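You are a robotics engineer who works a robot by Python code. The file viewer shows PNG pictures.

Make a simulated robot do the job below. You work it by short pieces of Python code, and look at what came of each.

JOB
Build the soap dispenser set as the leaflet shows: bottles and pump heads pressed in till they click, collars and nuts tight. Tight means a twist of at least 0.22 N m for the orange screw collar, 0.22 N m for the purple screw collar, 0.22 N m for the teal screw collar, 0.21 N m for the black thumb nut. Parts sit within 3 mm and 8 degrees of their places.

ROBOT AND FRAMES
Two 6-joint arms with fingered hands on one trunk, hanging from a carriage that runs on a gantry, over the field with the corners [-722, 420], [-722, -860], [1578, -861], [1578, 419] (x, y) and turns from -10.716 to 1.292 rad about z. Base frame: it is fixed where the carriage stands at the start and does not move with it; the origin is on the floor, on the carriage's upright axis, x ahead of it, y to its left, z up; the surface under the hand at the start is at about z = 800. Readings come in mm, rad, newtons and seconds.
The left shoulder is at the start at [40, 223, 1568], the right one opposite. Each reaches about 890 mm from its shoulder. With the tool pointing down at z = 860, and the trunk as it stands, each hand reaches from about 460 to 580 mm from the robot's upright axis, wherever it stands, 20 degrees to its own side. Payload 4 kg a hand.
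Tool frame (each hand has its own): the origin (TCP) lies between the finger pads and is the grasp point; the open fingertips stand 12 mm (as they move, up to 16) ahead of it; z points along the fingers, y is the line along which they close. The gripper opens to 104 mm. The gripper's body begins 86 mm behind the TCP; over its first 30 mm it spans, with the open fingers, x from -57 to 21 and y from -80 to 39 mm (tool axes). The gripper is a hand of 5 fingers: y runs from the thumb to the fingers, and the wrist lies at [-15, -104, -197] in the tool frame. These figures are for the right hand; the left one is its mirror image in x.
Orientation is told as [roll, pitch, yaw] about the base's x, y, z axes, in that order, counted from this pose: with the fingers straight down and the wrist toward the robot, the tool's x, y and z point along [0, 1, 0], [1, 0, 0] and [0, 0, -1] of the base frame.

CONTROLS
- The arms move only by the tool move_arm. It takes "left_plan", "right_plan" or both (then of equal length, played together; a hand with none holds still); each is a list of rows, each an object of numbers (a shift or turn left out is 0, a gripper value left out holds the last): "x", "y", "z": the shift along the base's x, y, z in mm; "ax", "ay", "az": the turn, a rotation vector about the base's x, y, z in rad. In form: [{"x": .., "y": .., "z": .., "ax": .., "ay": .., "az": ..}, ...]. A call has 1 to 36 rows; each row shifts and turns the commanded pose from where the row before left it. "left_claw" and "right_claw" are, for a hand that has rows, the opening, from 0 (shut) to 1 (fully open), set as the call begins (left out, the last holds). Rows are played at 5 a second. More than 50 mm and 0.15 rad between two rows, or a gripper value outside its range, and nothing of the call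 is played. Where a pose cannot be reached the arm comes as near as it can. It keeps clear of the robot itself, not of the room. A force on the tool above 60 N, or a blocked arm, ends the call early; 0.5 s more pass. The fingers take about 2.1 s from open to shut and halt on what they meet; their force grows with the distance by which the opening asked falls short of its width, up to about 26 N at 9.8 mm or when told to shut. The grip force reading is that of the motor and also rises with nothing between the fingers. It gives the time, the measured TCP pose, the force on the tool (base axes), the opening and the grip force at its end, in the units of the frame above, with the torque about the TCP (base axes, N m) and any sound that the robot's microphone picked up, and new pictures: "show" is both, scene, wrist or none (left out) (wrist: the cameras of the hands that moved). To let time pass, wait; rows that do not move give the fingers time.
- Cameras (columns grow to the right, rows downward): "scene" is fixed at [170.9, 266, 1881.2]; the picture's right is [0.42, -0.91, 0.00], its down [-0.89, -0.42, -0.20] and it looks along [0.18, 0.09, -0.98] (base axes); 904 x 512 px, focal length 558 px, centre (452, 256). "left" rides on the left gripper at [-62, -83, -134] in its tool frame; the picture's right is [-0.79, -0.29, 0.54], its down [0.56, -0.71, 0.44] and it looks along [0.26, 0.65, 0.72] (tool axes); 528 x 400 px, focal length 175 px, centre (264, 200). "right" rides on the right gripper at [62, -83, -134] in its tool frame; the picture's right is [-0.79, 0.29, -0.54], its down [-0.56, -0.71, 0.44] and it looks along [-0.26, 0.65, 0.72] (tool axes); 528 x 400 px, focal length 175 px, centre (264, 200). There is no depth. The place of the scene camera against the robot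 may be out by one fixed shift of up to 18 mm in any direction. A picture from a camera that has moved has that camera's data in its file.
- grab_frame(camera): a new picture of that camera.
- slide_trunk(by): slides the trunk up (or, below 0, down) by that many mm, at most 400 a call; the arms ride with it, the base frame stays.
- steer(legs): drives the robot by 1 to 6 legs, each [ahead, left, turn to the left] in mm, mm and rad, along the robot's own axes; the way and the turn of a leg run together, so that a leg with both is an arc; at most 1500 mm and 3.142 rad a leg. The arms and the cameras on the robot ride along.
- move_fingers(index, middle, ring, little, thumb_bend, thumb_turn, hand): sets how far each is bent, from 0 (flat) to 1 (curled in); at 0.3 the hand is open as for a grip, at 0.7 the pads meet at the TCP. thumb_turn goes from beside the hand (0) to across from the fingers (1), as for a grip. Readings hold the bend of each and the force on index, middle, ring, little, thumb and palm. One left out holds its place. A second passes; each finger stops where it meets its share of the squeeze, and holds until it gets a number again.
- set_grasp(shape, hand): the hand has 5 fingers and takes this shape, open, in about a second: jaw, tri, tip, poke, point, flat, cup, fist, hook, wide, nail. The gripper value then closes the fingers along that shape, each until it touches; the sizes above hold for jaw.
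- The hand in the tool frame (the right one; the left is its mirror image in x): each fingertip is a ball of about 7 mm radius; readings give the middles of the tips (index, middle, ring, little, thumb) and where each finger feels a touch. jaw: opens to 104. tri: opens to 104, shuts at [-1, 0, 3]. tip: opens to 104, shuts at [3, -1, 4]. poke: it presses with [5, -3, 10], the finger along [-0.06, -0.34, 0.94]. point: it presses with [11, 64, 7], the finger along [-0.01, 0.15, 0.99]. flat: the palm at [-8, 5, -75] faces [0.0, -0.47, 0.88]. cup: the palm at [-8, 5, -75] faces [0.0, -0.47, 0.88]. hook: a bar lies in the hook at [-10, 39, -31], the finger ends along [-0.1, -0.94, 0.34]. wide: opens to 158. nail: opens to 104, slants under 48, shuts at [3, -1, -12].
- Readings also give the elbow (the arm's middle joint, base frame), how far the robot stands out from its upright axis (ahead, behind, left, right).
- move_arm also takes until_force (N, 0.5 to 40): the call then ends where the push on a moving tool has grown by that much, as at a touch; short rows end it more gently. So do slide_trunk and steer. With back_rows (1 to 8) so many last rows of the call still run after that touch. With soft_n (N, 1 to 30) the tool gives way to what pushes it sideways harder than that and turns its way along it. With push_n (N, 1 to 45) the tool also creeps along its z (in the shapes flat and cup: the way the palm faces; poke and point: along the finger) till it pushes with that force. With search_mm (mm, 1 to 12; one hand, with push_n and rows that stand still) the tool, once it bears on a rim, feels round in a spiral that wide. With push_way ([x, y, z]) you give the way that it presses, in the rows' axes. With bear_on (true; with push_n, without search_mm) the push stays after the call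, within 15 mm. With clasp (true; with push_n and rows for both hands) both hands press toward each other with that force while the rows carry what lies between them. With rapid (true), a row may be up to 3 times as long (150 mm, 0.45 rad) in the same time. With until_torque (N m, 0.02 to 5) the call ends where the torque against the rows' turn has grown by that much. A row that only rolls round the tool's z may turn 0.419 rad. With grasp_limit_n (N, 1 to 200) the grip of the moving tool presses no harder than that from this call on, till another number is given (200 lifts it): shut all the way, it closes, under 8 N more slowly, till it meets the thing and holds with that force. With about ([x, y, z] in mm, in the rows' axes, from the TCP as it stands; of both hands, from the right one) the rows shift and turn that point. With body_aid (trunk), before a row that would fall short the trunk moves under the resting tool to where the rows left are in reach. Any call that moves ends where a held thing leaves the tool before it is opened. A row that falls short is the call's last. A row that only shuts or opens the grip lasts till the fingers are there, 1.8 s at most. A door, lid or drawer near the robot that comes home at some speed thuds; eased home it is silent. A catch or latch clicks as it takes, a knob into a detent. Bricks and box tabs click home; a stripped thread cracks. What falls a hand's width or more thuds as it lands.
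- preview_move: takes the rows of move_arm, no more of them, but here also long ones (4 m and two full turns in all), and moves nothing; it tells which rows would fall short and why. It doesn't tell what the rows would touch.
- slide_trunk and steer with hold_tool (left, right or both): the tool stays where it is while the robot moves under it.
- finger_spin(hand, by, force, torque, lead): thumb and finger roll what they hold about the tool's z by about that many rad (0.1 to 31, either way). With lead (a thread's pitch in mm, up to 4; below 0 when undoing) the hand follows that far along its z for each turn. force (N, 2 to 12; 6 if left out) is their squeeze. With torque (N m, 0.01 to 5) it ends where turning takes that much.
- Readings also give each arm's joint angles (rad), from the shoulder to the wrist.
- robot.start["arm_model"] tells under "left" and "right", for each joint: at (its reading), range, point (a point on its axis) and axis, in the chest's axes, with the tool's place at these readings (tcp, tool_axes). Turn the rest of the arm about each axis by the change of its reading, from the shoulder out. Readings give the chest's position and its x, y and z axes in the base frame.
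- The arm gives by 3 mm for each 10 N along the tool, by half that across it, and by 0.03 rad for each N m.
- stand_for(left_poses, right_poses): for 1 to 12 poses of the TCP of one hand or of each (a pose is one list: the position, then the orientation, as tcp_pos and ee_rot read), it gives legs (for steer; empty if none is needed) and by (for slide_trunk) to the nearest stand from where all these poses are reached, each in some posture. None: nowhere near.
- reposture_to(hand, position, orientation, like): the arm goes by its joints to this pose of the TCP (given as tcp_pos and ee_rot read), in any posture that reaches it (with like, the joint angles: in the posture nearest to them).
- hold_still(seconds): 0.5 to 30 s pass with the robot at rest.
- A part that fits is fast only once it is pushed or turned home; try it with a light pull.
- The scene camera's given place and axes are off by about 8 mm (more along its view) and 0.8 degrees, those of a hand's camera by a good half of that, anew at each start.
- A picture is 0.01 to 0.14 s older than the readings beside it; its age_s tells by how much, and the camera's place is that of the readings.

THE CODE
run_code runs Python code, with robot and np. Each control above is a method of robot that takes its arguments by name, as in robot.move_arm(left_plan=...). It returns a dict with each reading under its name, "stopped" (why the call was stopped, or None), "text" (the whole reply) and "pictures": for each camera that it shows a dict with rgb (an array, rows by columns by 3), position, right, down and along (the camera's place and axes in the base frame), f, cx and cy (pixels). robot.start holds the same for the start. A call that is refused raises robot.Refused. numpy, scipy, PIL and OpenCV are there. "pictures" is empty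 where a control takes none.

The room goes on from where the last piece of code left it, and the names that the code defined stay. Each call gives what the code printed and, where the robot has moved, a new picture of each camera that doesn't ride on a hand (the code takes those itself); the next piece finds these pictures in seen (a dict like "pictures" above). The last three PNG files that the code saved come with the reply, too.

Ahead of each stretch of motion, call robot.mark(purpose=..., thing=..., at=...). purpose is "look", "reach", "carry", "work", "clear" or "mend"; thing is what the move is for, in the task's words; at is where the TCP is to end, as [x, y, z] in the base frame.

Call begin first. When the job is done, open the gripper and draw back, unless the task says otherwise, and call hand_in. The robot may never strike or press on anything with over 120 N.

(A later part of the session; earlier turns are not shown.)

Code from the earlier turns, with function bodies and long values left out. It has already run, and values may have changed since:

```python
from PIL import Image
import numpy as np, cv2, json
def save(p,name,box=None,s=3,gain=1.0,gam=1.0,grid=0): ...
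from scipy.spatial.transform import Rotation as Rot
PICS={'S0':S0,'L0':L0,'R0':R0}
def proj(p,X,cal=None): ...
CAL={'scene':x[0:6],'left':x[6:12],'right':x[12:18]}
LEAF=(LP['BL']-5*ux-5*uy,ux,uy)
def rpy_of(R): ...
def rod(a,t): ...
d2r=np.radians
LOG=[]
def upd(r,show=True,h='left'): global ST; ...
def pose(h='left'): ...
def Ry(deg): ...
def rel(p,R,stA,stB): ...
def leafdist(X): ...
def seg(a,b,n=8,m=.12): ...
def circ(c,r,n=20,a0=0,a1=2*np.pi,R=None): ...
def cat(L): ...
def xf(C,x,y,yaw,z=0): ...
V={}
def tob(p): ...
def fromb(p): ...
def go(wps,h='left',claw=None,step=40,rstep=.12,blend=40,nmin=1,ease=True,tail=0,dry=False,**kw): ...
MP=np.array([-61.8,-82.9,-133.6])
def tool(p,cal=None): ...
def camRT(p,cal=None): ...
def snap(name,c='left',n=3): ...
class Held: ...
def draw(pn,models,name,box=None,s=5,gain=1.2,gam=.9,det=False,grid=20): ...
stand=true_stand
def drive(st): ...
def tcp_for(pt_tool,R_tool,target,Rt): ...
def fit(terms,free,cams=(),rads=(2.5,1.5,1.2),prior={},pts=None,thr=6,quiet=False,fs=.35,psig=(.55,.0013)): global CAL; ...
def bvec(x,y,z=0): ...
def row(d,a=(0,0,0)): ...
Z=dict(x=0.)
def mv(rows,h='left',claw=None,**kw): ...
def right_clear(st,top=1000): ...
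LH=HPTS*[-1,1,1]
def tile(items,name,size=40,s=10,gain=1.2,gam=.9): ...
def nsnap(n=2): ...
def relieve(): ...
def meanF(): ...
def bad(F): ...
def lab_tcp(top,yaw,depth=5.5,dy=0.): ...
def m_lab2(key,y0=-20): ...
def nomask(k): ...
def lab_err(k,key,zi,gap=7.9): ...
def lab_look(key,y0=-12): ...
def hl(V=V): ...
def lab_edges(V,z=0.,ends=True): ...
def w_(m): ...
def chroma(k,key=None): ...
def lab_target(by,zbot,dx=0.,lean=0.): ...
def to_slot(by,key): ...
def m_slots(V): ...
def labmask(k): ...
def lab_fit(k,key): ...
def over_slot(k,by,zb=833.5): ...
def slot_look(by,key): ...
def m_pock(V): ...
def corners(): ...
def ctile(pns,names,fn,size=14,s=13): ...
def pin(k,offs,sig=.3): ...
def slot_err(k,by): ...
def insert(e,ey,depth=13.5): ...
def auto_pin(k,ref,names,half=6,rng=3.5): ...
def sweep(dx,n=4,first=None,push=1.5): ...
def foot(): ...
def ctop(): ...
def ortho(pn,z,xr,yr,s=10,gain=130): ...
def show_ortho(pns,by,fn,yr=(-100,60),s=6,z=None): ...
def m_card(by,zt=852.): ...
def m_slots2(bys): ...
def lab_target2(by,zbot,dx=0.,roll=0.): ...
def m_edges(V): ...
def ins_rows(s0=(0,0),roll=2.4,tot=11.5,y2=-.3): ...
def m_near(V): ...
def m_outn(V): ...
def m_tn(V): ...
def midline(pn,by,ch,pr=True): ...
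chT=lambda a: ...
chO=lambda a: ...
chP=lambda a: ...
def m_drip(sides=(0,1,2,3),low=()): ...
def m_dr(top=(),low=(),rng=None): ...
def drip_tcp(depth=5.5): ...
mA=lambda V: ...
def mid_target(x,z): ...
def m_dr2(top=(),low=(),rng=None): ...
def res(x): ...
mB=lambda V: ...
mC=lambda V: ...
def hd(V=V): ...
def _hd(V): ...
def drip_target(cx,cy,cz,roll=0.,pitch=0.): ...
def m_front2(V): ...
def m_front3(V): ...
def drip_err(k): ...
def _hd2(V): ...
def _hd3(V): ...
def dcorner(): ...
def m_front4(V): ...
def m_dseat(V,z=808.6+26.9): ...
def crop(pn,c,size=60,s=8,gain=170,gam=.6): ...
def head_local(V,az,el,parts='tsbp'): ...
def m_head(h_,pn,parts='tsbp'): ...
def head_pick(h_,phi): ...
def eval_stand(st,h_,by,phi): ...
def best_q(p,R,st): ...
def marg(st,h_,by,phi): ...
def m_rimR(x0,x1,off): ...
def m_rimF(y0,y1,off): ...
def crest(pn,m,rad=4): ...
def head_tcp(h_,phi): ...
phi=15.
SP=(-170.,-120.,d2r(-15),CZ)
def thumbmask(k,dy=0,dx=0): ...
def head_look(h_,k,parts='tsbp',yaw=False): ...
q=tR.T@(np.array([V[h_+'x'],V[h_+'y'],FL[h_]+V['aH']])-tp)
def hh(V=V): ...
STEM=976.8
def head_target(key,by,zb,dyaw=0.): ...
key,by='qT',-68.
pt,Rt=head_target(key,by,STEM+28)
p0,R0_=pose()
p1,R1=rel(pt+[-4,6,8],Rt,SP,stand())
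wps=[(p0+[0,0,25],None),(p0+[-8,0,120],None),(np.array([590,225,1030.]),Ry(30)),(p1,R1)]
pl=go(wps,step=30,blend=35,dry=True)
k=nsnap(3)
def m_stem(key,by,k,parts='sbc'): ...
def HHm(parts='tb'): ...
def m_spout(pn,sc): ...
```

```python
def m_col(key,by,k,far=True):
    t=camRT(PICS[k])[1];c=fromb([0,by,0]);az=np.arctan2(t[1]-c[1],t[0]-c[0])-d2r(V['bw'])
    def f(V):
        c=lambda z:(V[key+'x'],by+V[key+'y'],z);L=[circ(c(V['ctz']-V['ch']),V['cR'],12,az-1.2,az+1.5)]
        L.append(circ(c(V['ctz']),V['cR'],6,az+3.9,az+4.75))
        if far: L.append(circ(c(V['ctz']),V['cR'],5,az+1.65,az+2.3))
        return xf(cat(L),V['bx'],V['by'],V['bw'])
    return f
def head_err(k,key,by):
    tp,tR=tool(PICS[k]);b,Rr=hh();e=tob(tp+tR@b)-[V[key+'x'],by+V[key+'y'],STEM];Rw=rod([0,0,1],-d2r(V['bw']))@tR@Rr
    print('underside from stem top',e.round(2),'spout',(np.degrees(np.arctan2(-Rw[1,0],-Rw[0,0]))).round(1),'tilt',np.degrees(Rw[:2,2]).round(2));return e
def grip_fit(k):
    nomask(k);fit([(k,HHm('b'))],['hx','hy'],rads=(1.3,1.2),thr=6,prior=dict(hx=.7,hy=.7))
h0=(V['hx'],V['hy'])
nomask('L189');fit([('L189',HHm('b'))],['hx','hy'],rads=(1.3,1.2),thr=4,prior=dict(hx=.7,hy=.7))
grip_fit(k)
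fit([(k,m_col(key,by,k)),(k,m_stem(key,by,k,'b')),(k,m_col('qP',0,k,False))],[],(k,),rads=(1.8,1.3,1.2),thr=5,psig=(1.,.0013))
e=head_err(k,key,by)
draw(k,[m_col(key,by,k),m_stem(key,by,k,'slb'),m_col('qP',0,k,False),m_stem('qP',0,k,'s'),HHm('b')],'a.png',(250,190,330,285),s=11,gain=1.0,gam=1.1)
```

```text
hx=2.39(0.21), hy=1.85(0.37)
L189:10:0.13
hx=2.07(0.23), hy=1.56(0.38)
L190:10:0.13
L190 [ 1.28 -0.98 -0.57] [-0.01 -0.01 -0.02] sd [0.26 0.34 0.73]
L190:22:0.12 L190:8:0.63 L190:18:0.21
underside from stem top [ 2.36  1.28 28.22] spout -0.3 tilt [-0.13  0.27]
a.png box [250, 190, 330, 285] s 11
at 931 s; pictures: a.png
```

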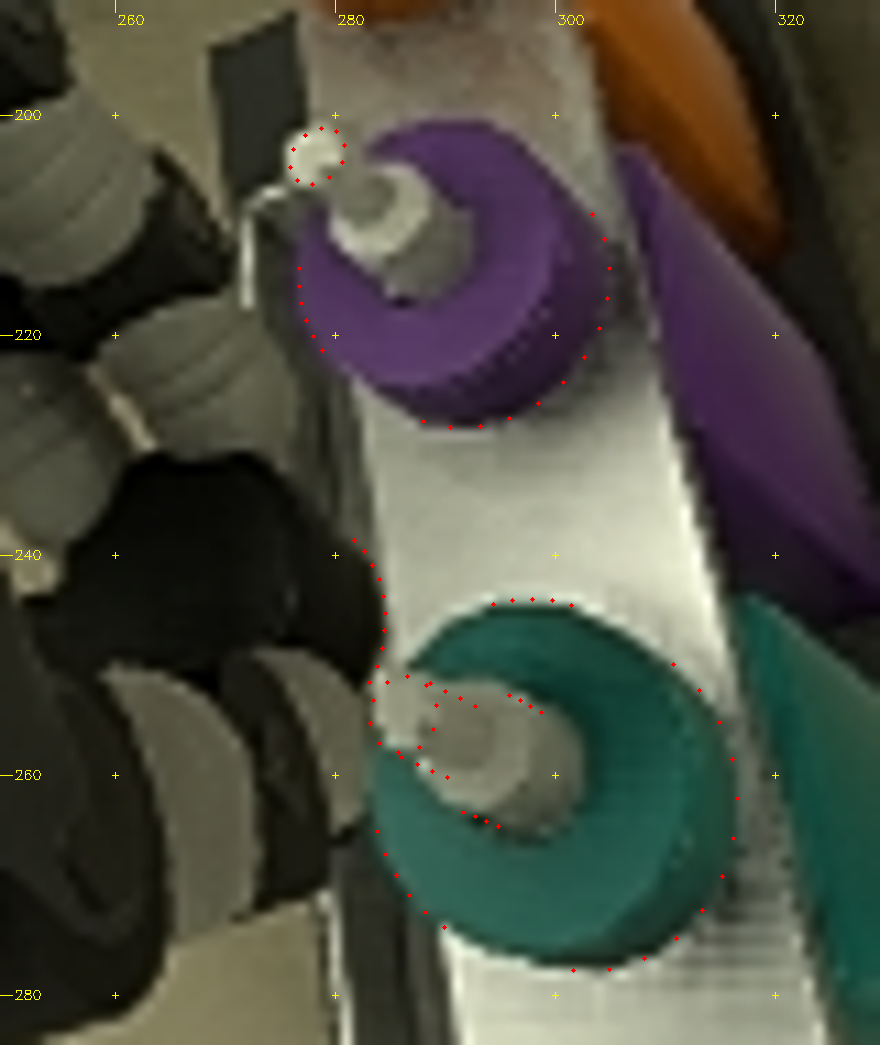

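```python
for a in 'OPT': V['s'+a+'x'],V['s'+a+'y']=V['q'+a+'x'],V['q'+a+'y']
V['sTy']+=.5
fit([(k,m_stem('sT',by,k,'slb'))],['sTx','sTy'],rads=(1.2,1.),thr=4,prior=dict(sTx=.5,sTy=.5))
fit([(k,m_stem('sP',0,k,'slb'))],['sPx','sPy'],rads=(1.2,1.),thr=4,prior=dict(sPx=.5,sPy=.5))
fit([(k,m_stem('sO',68,k,'slb'))],['sOx','sOy'],rads=(1.2,1.),thr=4,prior=dict(sOx=.5,sOy=.5))
draw(k,[m_stem('sT',by,k,'slb'),m_stem('sP',0,k,'slb')],'b.png',(265,195,310,275),s=12,gain=1.1,gam=1.1)
e=head_err(k,'sT',by);KH=k
s=bvec(-e[0]*.8,-e[1]*.8);dz=e[2]-5
mv([row([s[0],s[1],-4]),row([0,0,-(dz-4)*.4]),row([0,0,-(dz-4)*.35]),row([0,0,-(dz-4)*.25]),Z],until_force=2.5)
k=nsnap(3);grip_fit(k)
fit([(k,m_col(key,by,k,False)),(k,m_col('qP',0,k,False))],[],(k,),rads=(1.8,1.3,1.2),thr=5,psig=(1.,.0013))
e=head_err(k,'sT',by)
draw(k,[m_col(key,by,k),m_stem('sT',by,k,'slb'),m_col('qP',0,k,False),m_stem('sP',0,k,'s'),HHm('b')],'a.png',(245,180,325,285),s=10,gain=1.0,gam=1.)
```

```text
sTx=0.26(0.33), sTy=0.61(0.27)
L190:18:0.15
sPx=-0.09(0.25), sPy=0.24(0.32)
L190:22:0.17
sOx=0.29(0.25), sOy=0.89(0.42)
L190:20:0.14
b.png box [265, 195, 310, 275] s 12
underside from stem top [ 2.06  0.56 28.22] spout -0.3 tilt [-0.13  0.27]
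t932.5 stop=None p=[ 512.9  -15.7 1000.6] rpy=[-0.1  0.3 83.2] F=[0.6, -0.2, -0.2] M=[-0.01, 0.02, -0.04] w=15.7 gf=16.4 ff=[8.6, 10.4, 0.1, 0.0, 15.6, 0.0]
   left_touch: [[-3.9, 12.2, 3.9], [7.4, 11.7, 4.6], -, -, [0.9, -11.5, 3.9]]
   left joints allow a turn about the tool's z of: [3.316, -0.175]
hx=2.29(0.20), hy=1.35(0.35)
L191:10:0.06
L191 [ 0.96 -0.58 -0.54] [-0.01 -0.01 -0.  ] sd [0.25 0.33 0.7 ]
L191:15:0.09 L191:15:0.19
underside from stem top [-1.05 -0.49  4.8 ] spout -0.2 tilt [-0.11  0.28]
a.png box [245, 180, 325, 285] s 10
at 933 s; pictures: scene, b.png, a.png
```

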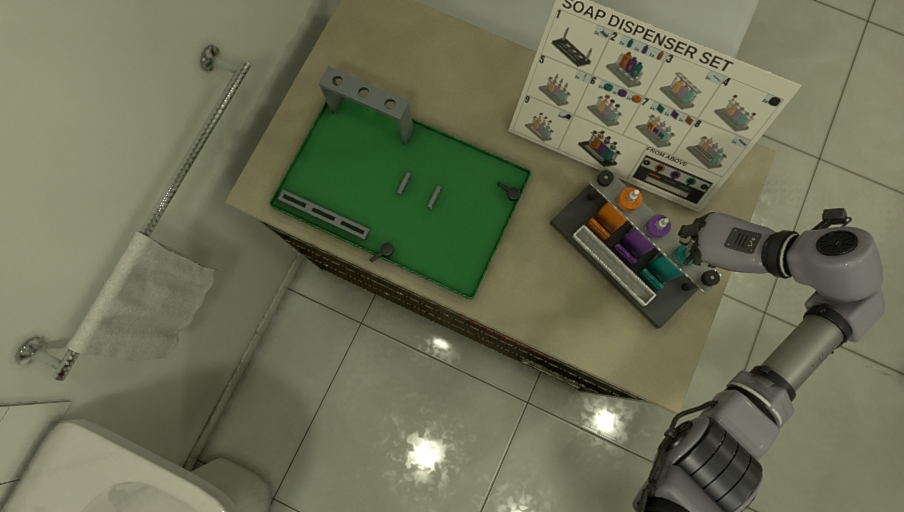

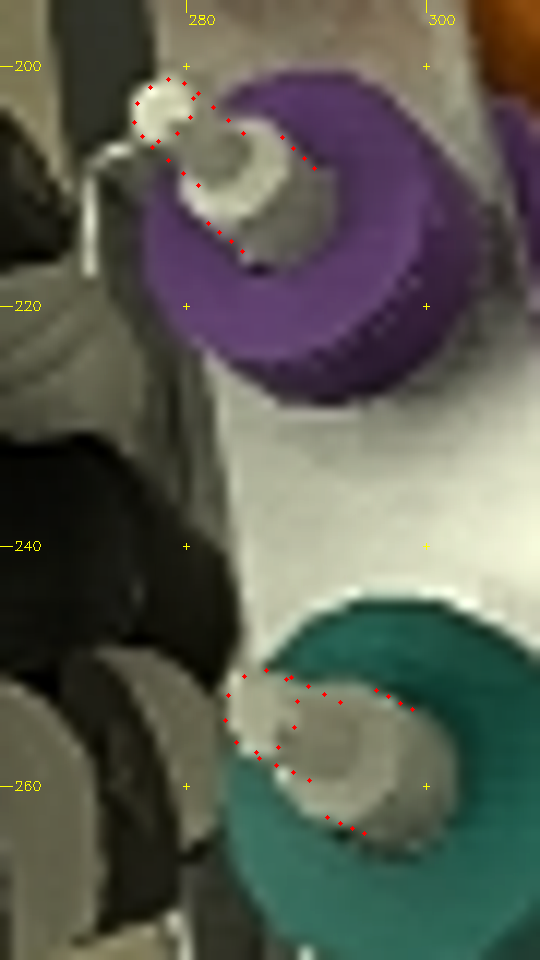

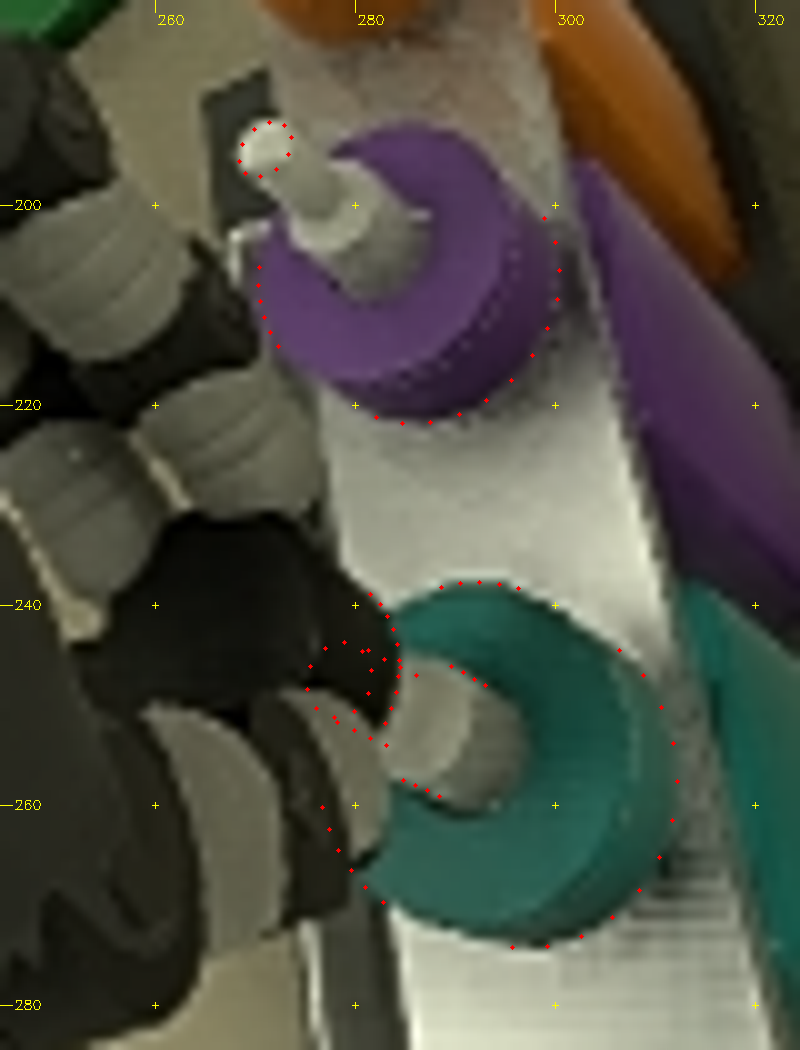

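```python
def head_check(key,by,other):
    k=nsnap(3);grip_fit(k)
    fit([(k,m_col('q'+key,by,k,False))]+[(k,m_col('q'+o,b,k,False)) for o,b in other],[],(k,),rads=(1.8,1.3,1.2),thr=5,psig=(1.,.0013))
    return k,head_err(k,'s'+key,by)
s=bvec(-e[0]*.7,-e[1]*.7)
mv([row([s[0],s[1],-1.]),row([0,0,-1.6]),Z])
k,e=head_check('T',by,[('P',0)])
```

```text
t933.4 stop=None p=[515.6 -15.5 997.5] rpy=[-0.1  0.4 83.3] F=[0.5, -0.7, 0.0] M=[-0.01, 0.0, 0.0] w=15.7 gf=17.1 ff=[8.7, 10.4, 0.0, 0.1, 15.7, 0.1]
   left_touch: [[-4.6, 12.2, 4.2], [8.2, 12.1, 3.5], -, -, [0.8, -10.8, 4.0]]
   left joints allow a turn about the tool's z of: [3.142, -0.175]
hx=2.36(0.21), hy=1.26(0.35)
L192:10:0.05
L192 [ 1.36 -0.16  0.05] [ 0.   -0.01 -0.  ] sd [0.29 0.35 0.73]
L192:16:0.17 L192:17:0.37
underside from stem top [ 0.37 -0.25  2.81] spout -0.3 tilt [-0.15  0.29]
at 933 s; pictures: scene
```

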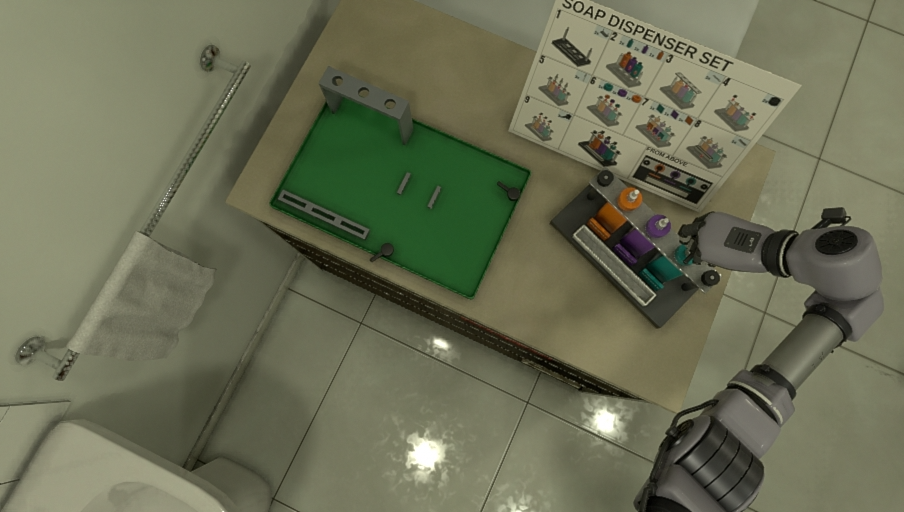

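```python
mv([row([0,0,-1.5])]*4+[row([0,0,-2.5])]*6+[Z],until_force=2.5)
k,e=head_check('T',by,[('P',0)])
draw(k,[m_col('qT',by,k),m_col('qP',0,k,False),HHm('b')],'a.png',(245,175,325,280),s=9,gain=1.0,gam=1.)
```

```text
t934.9 stop=stopped in row 5 (left hand): the force on the tool changed by as much as was asked; the commanded pose now lies on the row's line, as far along as the tool got p=[515.4 -16.  996.3] rpy=[-0.1  0.4 83.3] F=[0.5, 0.5, 0.0] M=[0.01, 0.04, 0.01] w=15.7 gf=23.0 ff=[11.3, 14.1, 0.1, 0.1, 21.9, 0.0]
   left_touch: [[-3.9, 11.1, 4.6], [7.4, 12.1, 4.2], -, -, [1.5, -11.2, 3.2]]
   left joints allow a turn about the tool's z of: [3.142, -0.175]
   heard: pop
   stopped in row 5 (left hand): the force on the tool changed by as much as was asked; the commanded pose now lies on the row's line, as far along as the tool got
hx=2.78(0.24), hy=1.34(0.38)
L193:10:0.08
L193 [ 0.15 -0.32 -0.44] [-0.  0. -0.] sd [0.31 0.43 0.74]
L193:13:0.40 L193:16:0.28
underside from stem top [-1.18 -0.53 -0.76] spout -0.2 tilt [-0.15  0.33]
a.png box [245, 175, 325, 280] s 9
at 935 s; pictures: scene, a.png
```

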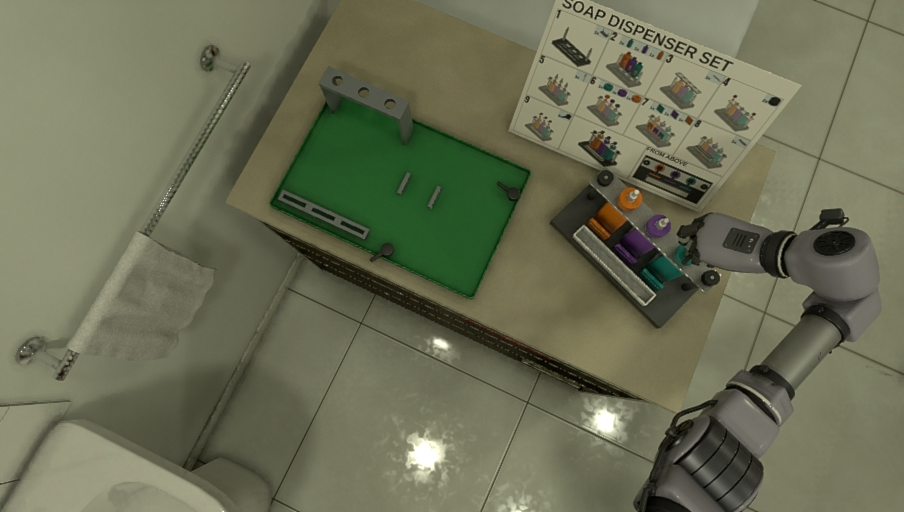

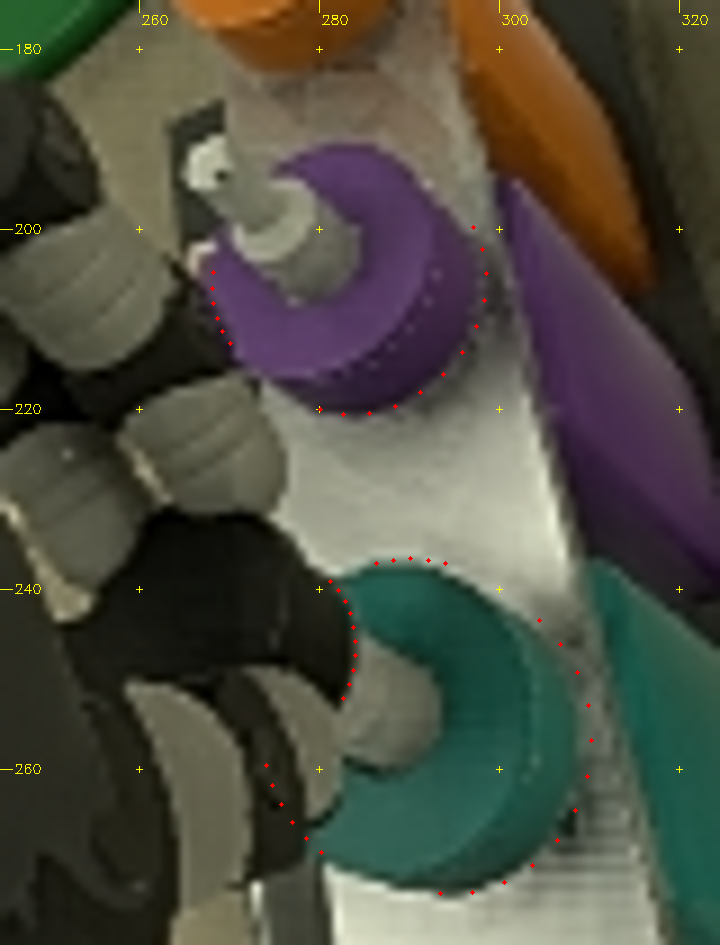

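```python
def m_plate_edges(V):
    return None
V['wx'],V['wy']=V['qTx']-2,V['qTy']
CAL[k]=np.zeros(6)
fit([(k,m_col('qP',0,k,True)),(k,m_col('qO',68,k,False)),(k,m_stem('sP',0,k,'lb'))],[],(k,),rads=(1.8,1.3,1.2),thr=5,psig=(1.,.0013))
fit([(k,m_col('w',by,k,True))],['wx','wy'],rads=(1.5,1.2),thr=5)
e=head_err(k,'sT',by);sh=1.3*np.array([V['wx']-V['qTx'],V['wy']-V['qTy']]);print('stem shift',sh,'head from stem',e[:2]-sh)
tile([(pn,[m_col('w' if pn==k else 'qT',by,pn),HHm('b')],fromb([0,by,960])) for pn in('L192',k)],'a.png',size=70,s=12,gain=1.2,gam=.85)
print(LOG[-1]['text'][-600:])
```

```text
L193 [ 0.96 -0.55 -0.58] [-0.01 -0.01 -0.02] sd [0.21 0.55 0.68]
L193:20:0.18 L193:17:0.09 L193:13:0.18
wx=-0.77(0.27), wy=-0.09(0.20)
L193:17:0.10
underside from stem top [-0.34 -0.45 -0.9 ] spout -0.2 tilt [-0.16  0.34]
stem shift [-0.96  0.03] head from stem [ 0.62 -0.48]
 2.2]]
right_joint angles: [-0.304, 0.428, 0.0, 2.203, 2.423, 1.107, -2.423]
right_elbow: [-288.0, -467.9, 1080.7]
left joints allow a turn about the tool's z of: [3.142, -0.175]
trunk travel left (down, up): [-564.0, 236.0]
robot x, y, heading: [-175.4, -123.9, -0.259]
stands out: [731.0, 94.0, 332.0, 463.0]
chest position: [-171.0, -120.8, 1390.5]
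chest axes: [[0.9663, -0.2576, 0.0], [0.2576, 0.9663, 0.0], [0.0, 0.0, 1.0]]
heard: pop
stopped in row 5 (left hand): the force on the tool changed by as much as was asked; the commanded pose now lies on the row's line, as far along as the tool got
at 935 s; pictures: t.png, a.png
```

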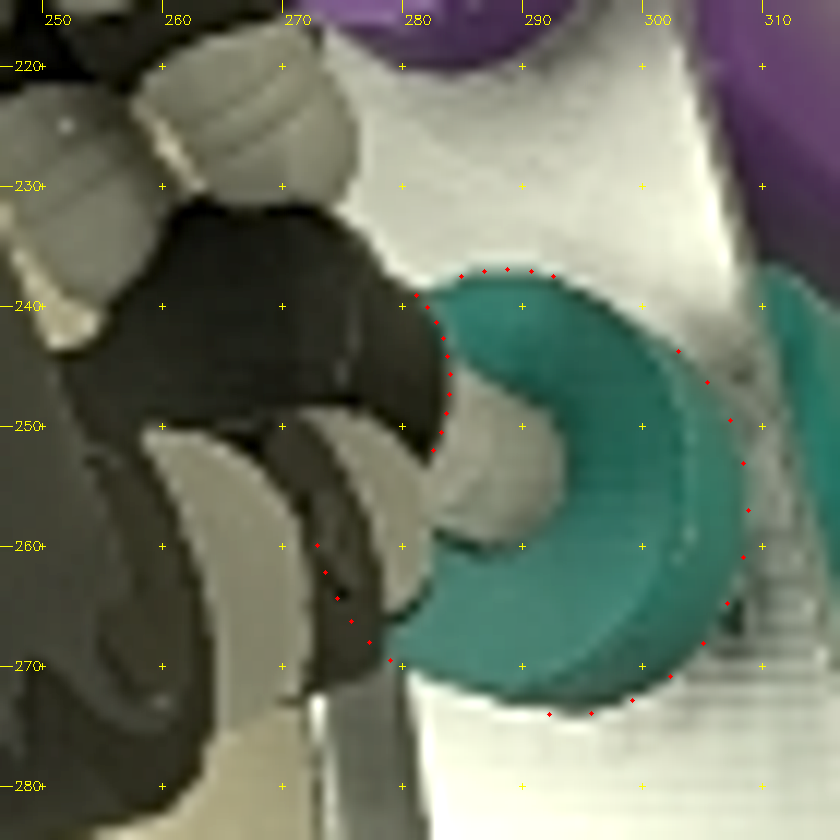

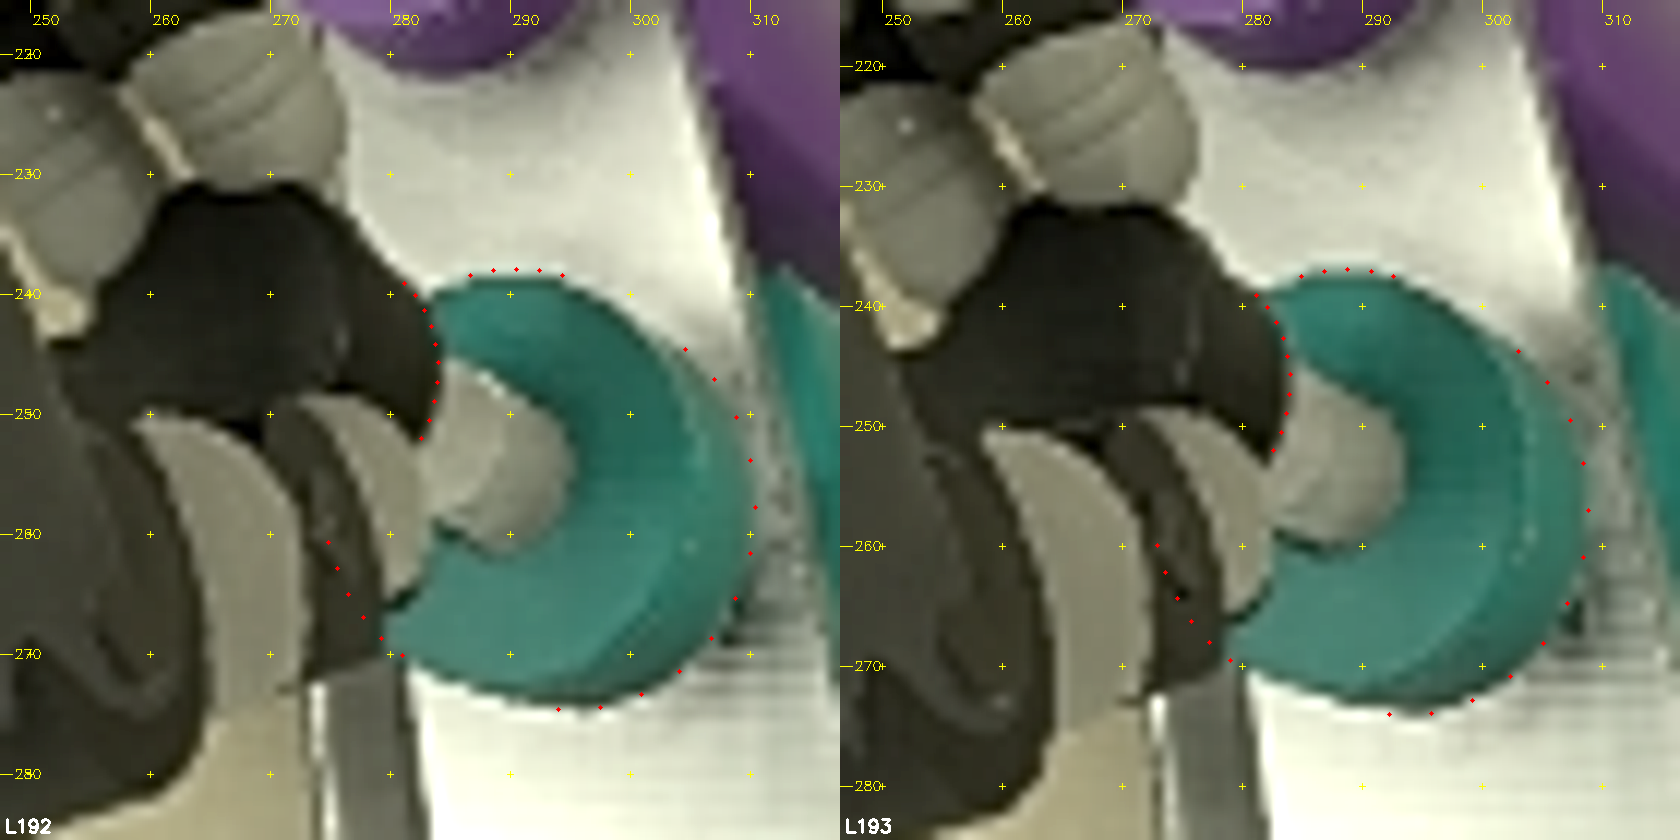

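```python
robot.mark(purpose='work',thing='pump head',at=(pose()[0]-[0,0,12]).tolist())
mv([row([0,0,-1.])]*3+[row([0,0,-2.])]*6+[Z],until_force=4)
def head_check2(key,by,others):
    k=nsnap(3);grip_fit(k)
    fit([(k,m_col('q'+o,b,k,True)) for o,b in others],[],(k,),rads=(1.8,1.3,1.2),thr=5,psig=(1.,.0013),quiet=True)
    V['wx'],V['wy']=V['q'+key+'x'],V['q'+key+'y']
    fit([(k,m_col('w',by,k,True))],['wx','wy'],rads=(2,1.3,1.2),thr=5)
    e=head_err(k,'s'+key,by);sh=1.3*np.array([V['wx']-V['q'+key+'x'],V['wy']-V['q'+key+'y']]);print('stem shift',sh.round(2),'head from stem',(e[:2]-sh).round(2));return k,e,sh
k,e,sh=head_check2('T',by,[('P',0),('O',68)])
```

```text
t936.5 stop=stopped in row 6 (left hand): the force on the tool changed by as much as was asked; the commanded pose now lies on the row's line, as far along as the tool got p=[515.  -17.5 994.7] rpy=[-0.1  0.4 83.2] F=[0.3, -0.4, 0.2] M=[-0.02, 0.02, 0.02] w=15.5 gf=24.3 ff=[10.9, 13.5, 0.0, 0.1, 20.4, 0.0]
   left_touch: [[-4.3, 11.3, 4.2], [8.3, 12.6, 3.7], -, -, [1.0, -11.9, 3.2]]
   left joints allow a turn about the tool's z of: [3.142, -0.175]
   stopped in row 6 (left hand): the force on the tool changed by as much as was asked; the commanded pose now lies on the row's line, as far along as the tool got
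hx=2.53(0.22), hy=1.14(0.37)
L194:10:0.08
wx=-0.74(0.26), wy=-0.92(0.19)
L194:18:0.07
underside from stem top [-0.18 -1.73 -1.83] spout -0.3 tilt [-0.09  0.3 ]
stem shift [-0.91 -1.05] head from stem [ 0.74 -0.68]
at 936 s; pictures: scene
```

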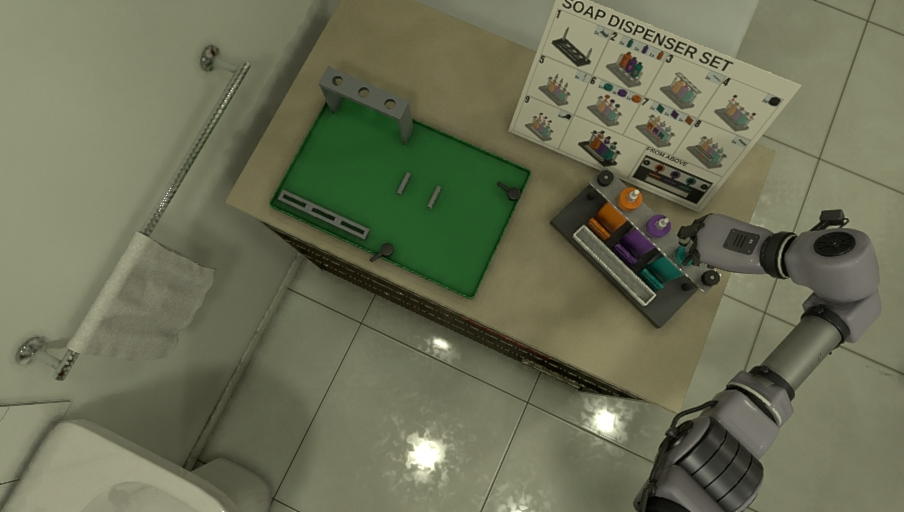

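```python
def leaf_view(pn,u0,u1,v0,v1,s=6):
    o,ux,uy=LEAF;U,W=np.meshgrid(np.arange(u0,u1,1/s),np.arange(v1,v0,-1/s));X=o+U[...,None]*ux+W[...,None]*uy
    m=proj(PICS[pn],X).astype(np.float32);a=cv2.remap(PICS[pn]['f32'],m[...,0],m[...,1],cv2.INTER_CUBIC);im=(255*np.clip(a/190,0,1)**.75).astype(np.uint8).copy();cv2.putText(im,pn,(2,16),0,.6,(255,0,0),1);return im
o,ux,uy=LEAF;c=o+170*ux+55*uy;L=[]
for n,p in PICS.items():
    if p.get('cam')!='left' or 'f32' not in p: continue
    R,t=camRT(p);q=(c-t)@R
    if q[2]>30:
        u=proj(p,c)
        if 25<u[0]<503 and 20<u[1]<385 and not(u[0]<290 and u[1]>150): L.append((round(q[2]),n))
L=sorted(L);print(L[:14])
Image.fromarray(np.vstack([np.hstack([leaf_view(n,115,235,10,105,5) for _,n in L[i:i+3]]) for i in(0,3,6)])).save('a.png')
```

```text
[(175, 'L188'), (175, 'L189'), (257, 'L164'), (271, 'L163'), (274, 'L161'), (274, 'L162'), (279, 'L45'), (288, 'L160'), (294, 'L165'), (299, 'L153'), (301, 'L44'), (307, 'L152'), (310, 'L146'), (311, 'L147')]
at 936 s; pictures: a.png
```

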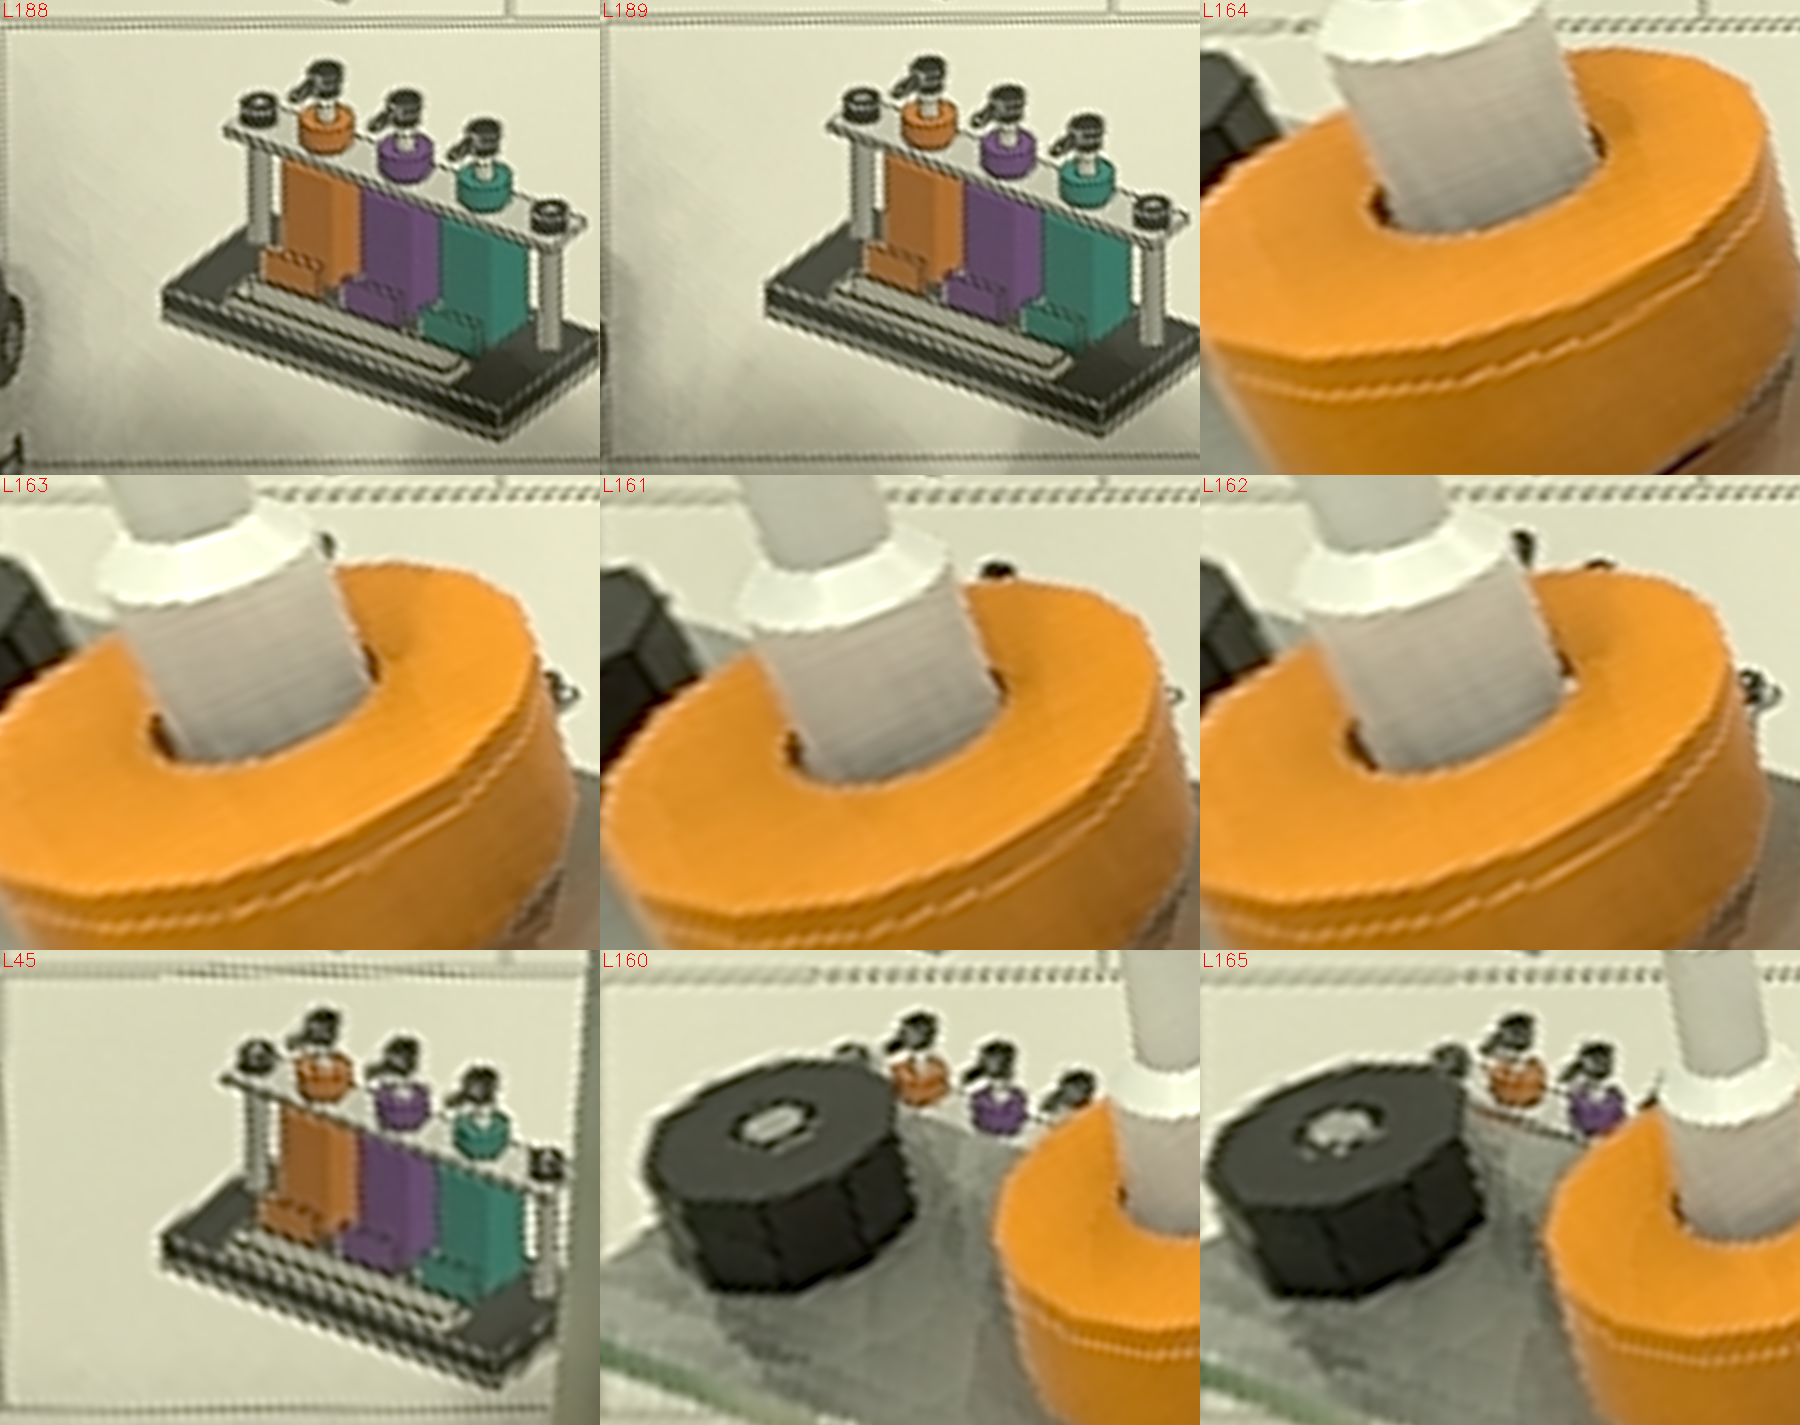

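```python
s=bvec(0,1.1)
mv([row(s),Z,Z])
k,e,sh=head_check2('T',by,[('P',0),('O',68)])
```

```text
t937.1 stop=None p=[516.5 -15.6 994. ] rpy=[-0.1  0.4 83.2] F=[-0.7, 0.2, -0.4] M=[-0.02, 0.01, 0.0] w=16.7 gf=16.7 ff=[8.0, 11.5, 0.1, 0.1, 16.2, 0.0]
   left_mean force: [-0.01, -0.09, -0.07]
   left_touch: [[-4.2, 11.3, 4.4], [8.0, 12.0, 4.0], -, -, [0.3, -11.0, 2.5]]
   right_mean force: [-0.02, 0.16, -0.05]
   left joints allow a turn about the tool's z of: [3.142, -0.175]
hx=2.59(0.23), hy=1.16(0.38)
L195:10:0.08
wx=-0.10(0.28), wy=0.78(0.19)
L195:19:0.11
underside from stem top [ 0.35  0.87 -2.81] spout -0.3 tilt [-0.14  0.32]
stem shift [-0.08  1.16] head from stem [ 0.43 -0.29]
at 937 s; pictures: scene
```

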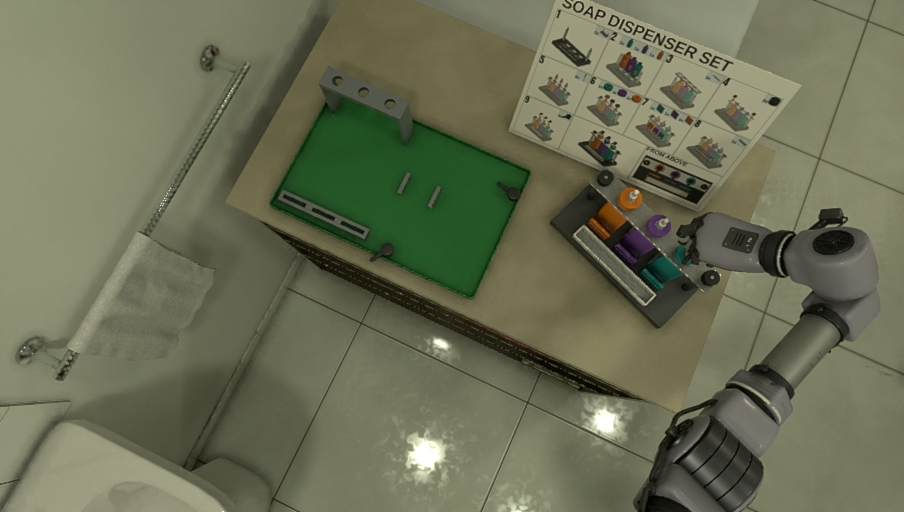

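```python
mv([Z]*7,push_n=14,push_way=[0,0,-1])
k,e,sh=head_check2('T',by,[('P',0),('O',68)])
```

```text
t938.7 stop=None p=[518.4 -15.2 986.4] rpy=[-0.1  0.3 83.3] F=[-3.9, -1.1, 12.1] M=[-0.04, 0.1, 0.01] w=16.1 gf=24.1 ff=[9.6, 17.7, 0.1, 0.1, 25.0, 0.0]
   left_mean force: [-1.92, -1.48, 8.63]
   left_touch: [[-3.8, 10.8, 4.0], [7.7, 12.4, 3.8], -, -, [2.6, -12.9, 2.7]]
   right_mean force: [-0.05, 0.08, 0.02]
   left joints allow a turn about the tool's z of: [3.142, -0.175]
   heard: snap, snap
hx=2.71(0.47), hy=1.17(0.67)
L196:2:0.39
wx=-0.01(0.28), wy=0.02(0.19)
L196:17:0.15
underside from stem top [ 2.27  0.62 -9.99] spout -0.2 tilt [-0.19  0.2 ]
stem shift [0.03 0.17] head from stem [2.23 0.45]
at 939 s; pictures: scene
```

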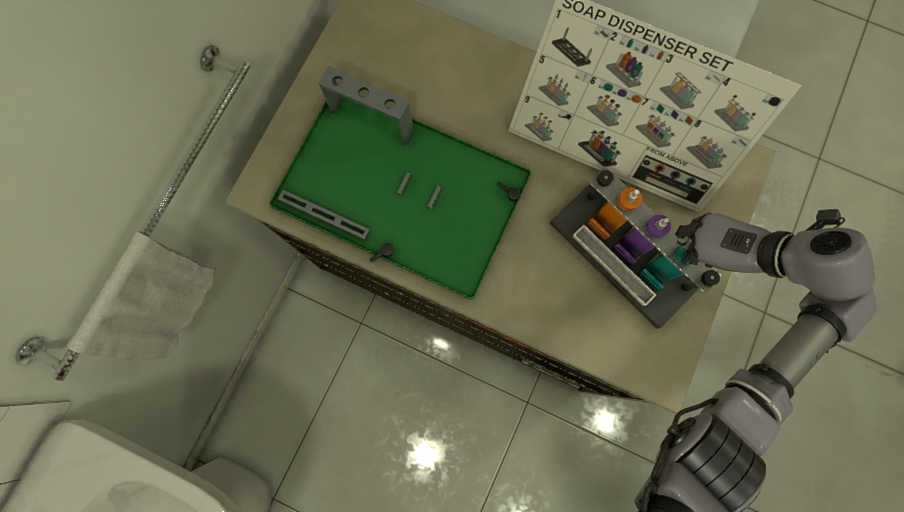

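```python
upd(robot.hold_still(seconds=.5));F=meanF();print(F)
snap('S196','scene',3)
def ease2(F,Fz=5.,k_=.4,cx=.28,cy=.0,**kw):
    dF=max(0,F[2]-Fz);up=dF*.45
    s_=np.array([k_*(F[0]+cx*dF+.12*min(F[2],Fz)),k_*(F[1]+cy*dF),0])
    mv([row(s_*.7+[0,0,up*.5]),row(s_*.3+[0,0,up*.5]),Z,Z,Z,Z],**kw);return meanF()
F=ease2(F,cy=.08,grasp_limit_n=14);print(F,bad(F))
k=nsnap(3)
draw('S196',[m_spout(k,0)],'b.png',(665,225,715,275),s=14,gain=1.8,gam=.7)
save(PICS[k],'a.png',(240,190,325,285),s=9,gain=1.4,gam=.8)
```

```text
t939.2 stop=None p=[518.3 -15.2 986.4] rpy=[-0.1  0.3 83.3] F=[-3.7, -1.2, 11.3] M=[-0.02, 0.09, -0.03] w=16.1 gf=23.9 ff=[9.7, 17.5, 0.1, 0.0, 24.8, 0.0]
   left_mean force: [-3.56, -1.39, 11.86]
   left_touch: [[-4.5, 10.2, 3.5], [7.1, 12.1, 3.6], -, -, [1.4, -11.8, 3.7]]
   right_mean force: [0.43, -0.11, -0.04]
[-3.56 -1.39 11.86]
t940.5 stop=None p=[518.1 -15.4 987.6] rpy=[-0.1  0.4 83.2] F=[-0.5, -1.4, 4.8] M=[0.01, 0.05, -0.01] w=17.6 gf=14.2 ff=[7.3, 10.1, 0.1, 0.1, 15.1, 0.1]
   left_mean force: [-1.5, -1.47, 7.21]
   left_touch: [[-4.4, 11.2, 3.9], [8.2, 12.0, 3.7], -, -, [1.0, -12.7, 3.3]]
   right_mean force: [0.01, -0.07, 0.12]
   left joints allow a turn about the tool's z of: [3.142, -0.175]
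[-1.5  -1.47  7.21] 1.6012092430410212
b.png box [665, 225, 715, 275] s 14
at 941 s; pictures: scene, b.png, a.png
```

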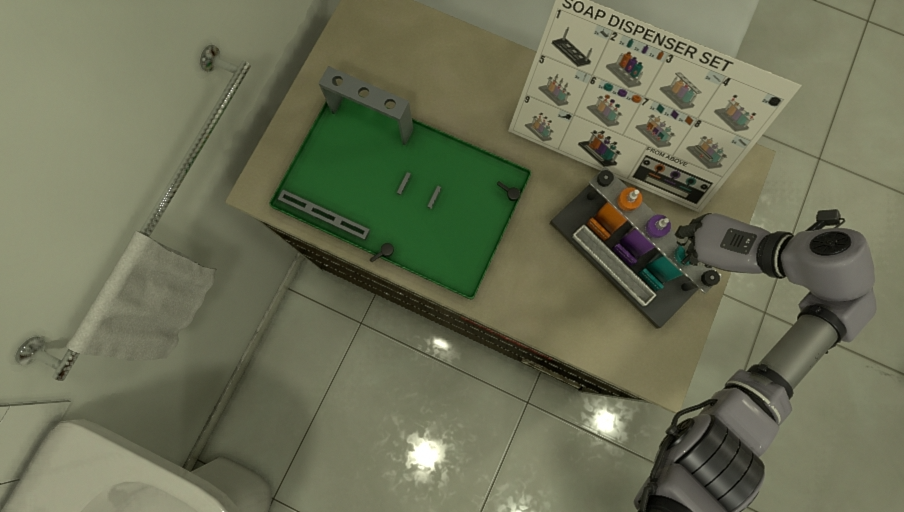

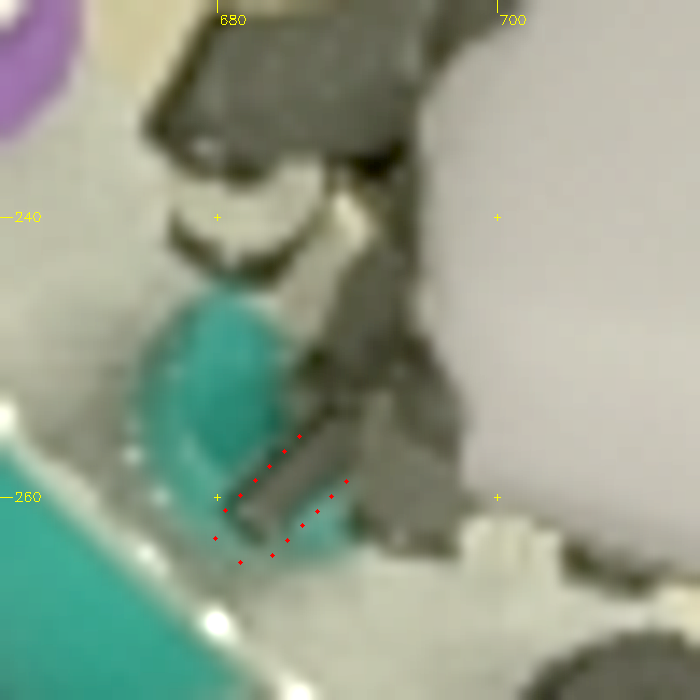

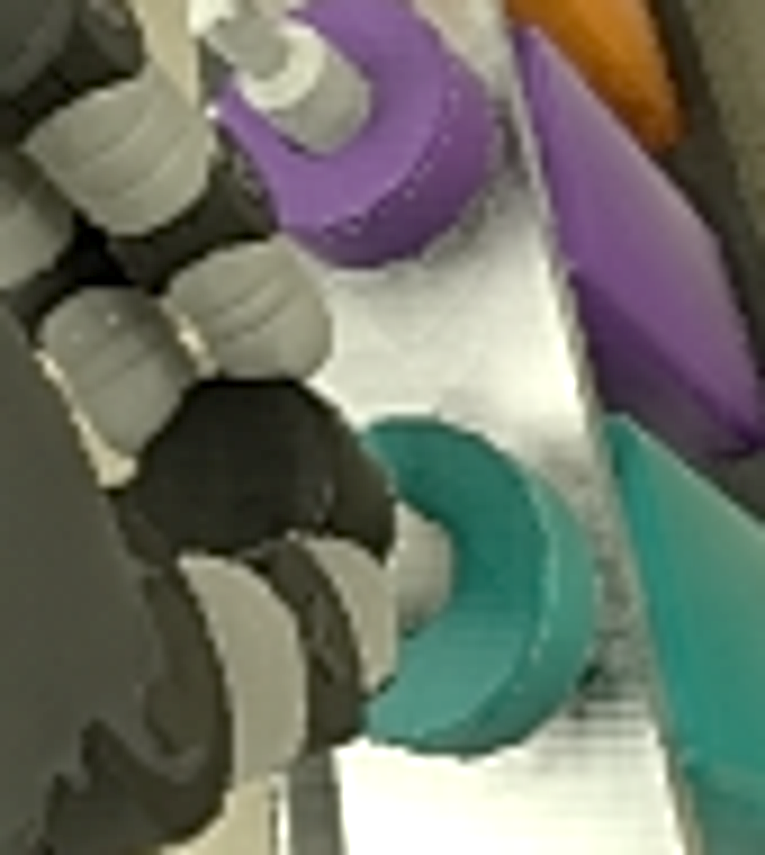

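```python
F=np.array([-1.0,-1.45,5.8])
F=ease2(F,k_=.45);print(F,bad(F))
```

```text
t941.8 stop=None p=[518.3 -15.7 987.5] rpy=[-0.1  0.2 83.2] F=[-1.3, 0.8, 6.8] M=[0.03, 0.05, -0.03] w=17.3 gf=14.0 ff=[7.2, 10.8, 0.0, 0.1, 14.0, 0.1]
   left_mean force: [-1.63, -0.23, 7.0]
   left_touch: [[-4.3, 10.8, 4.0], [8.6, 12.3, 3.8], -, -, [0.7, -11.5, 3.1]]
   right_mean force: [0.1, -0.1, 0.07]
   left joints allow a turn about the tool's z of: [3.142, -0.175]
[-1.63 -0.23  7.  ] 0.8228000972289684
at 942 s; pictures: scene
```

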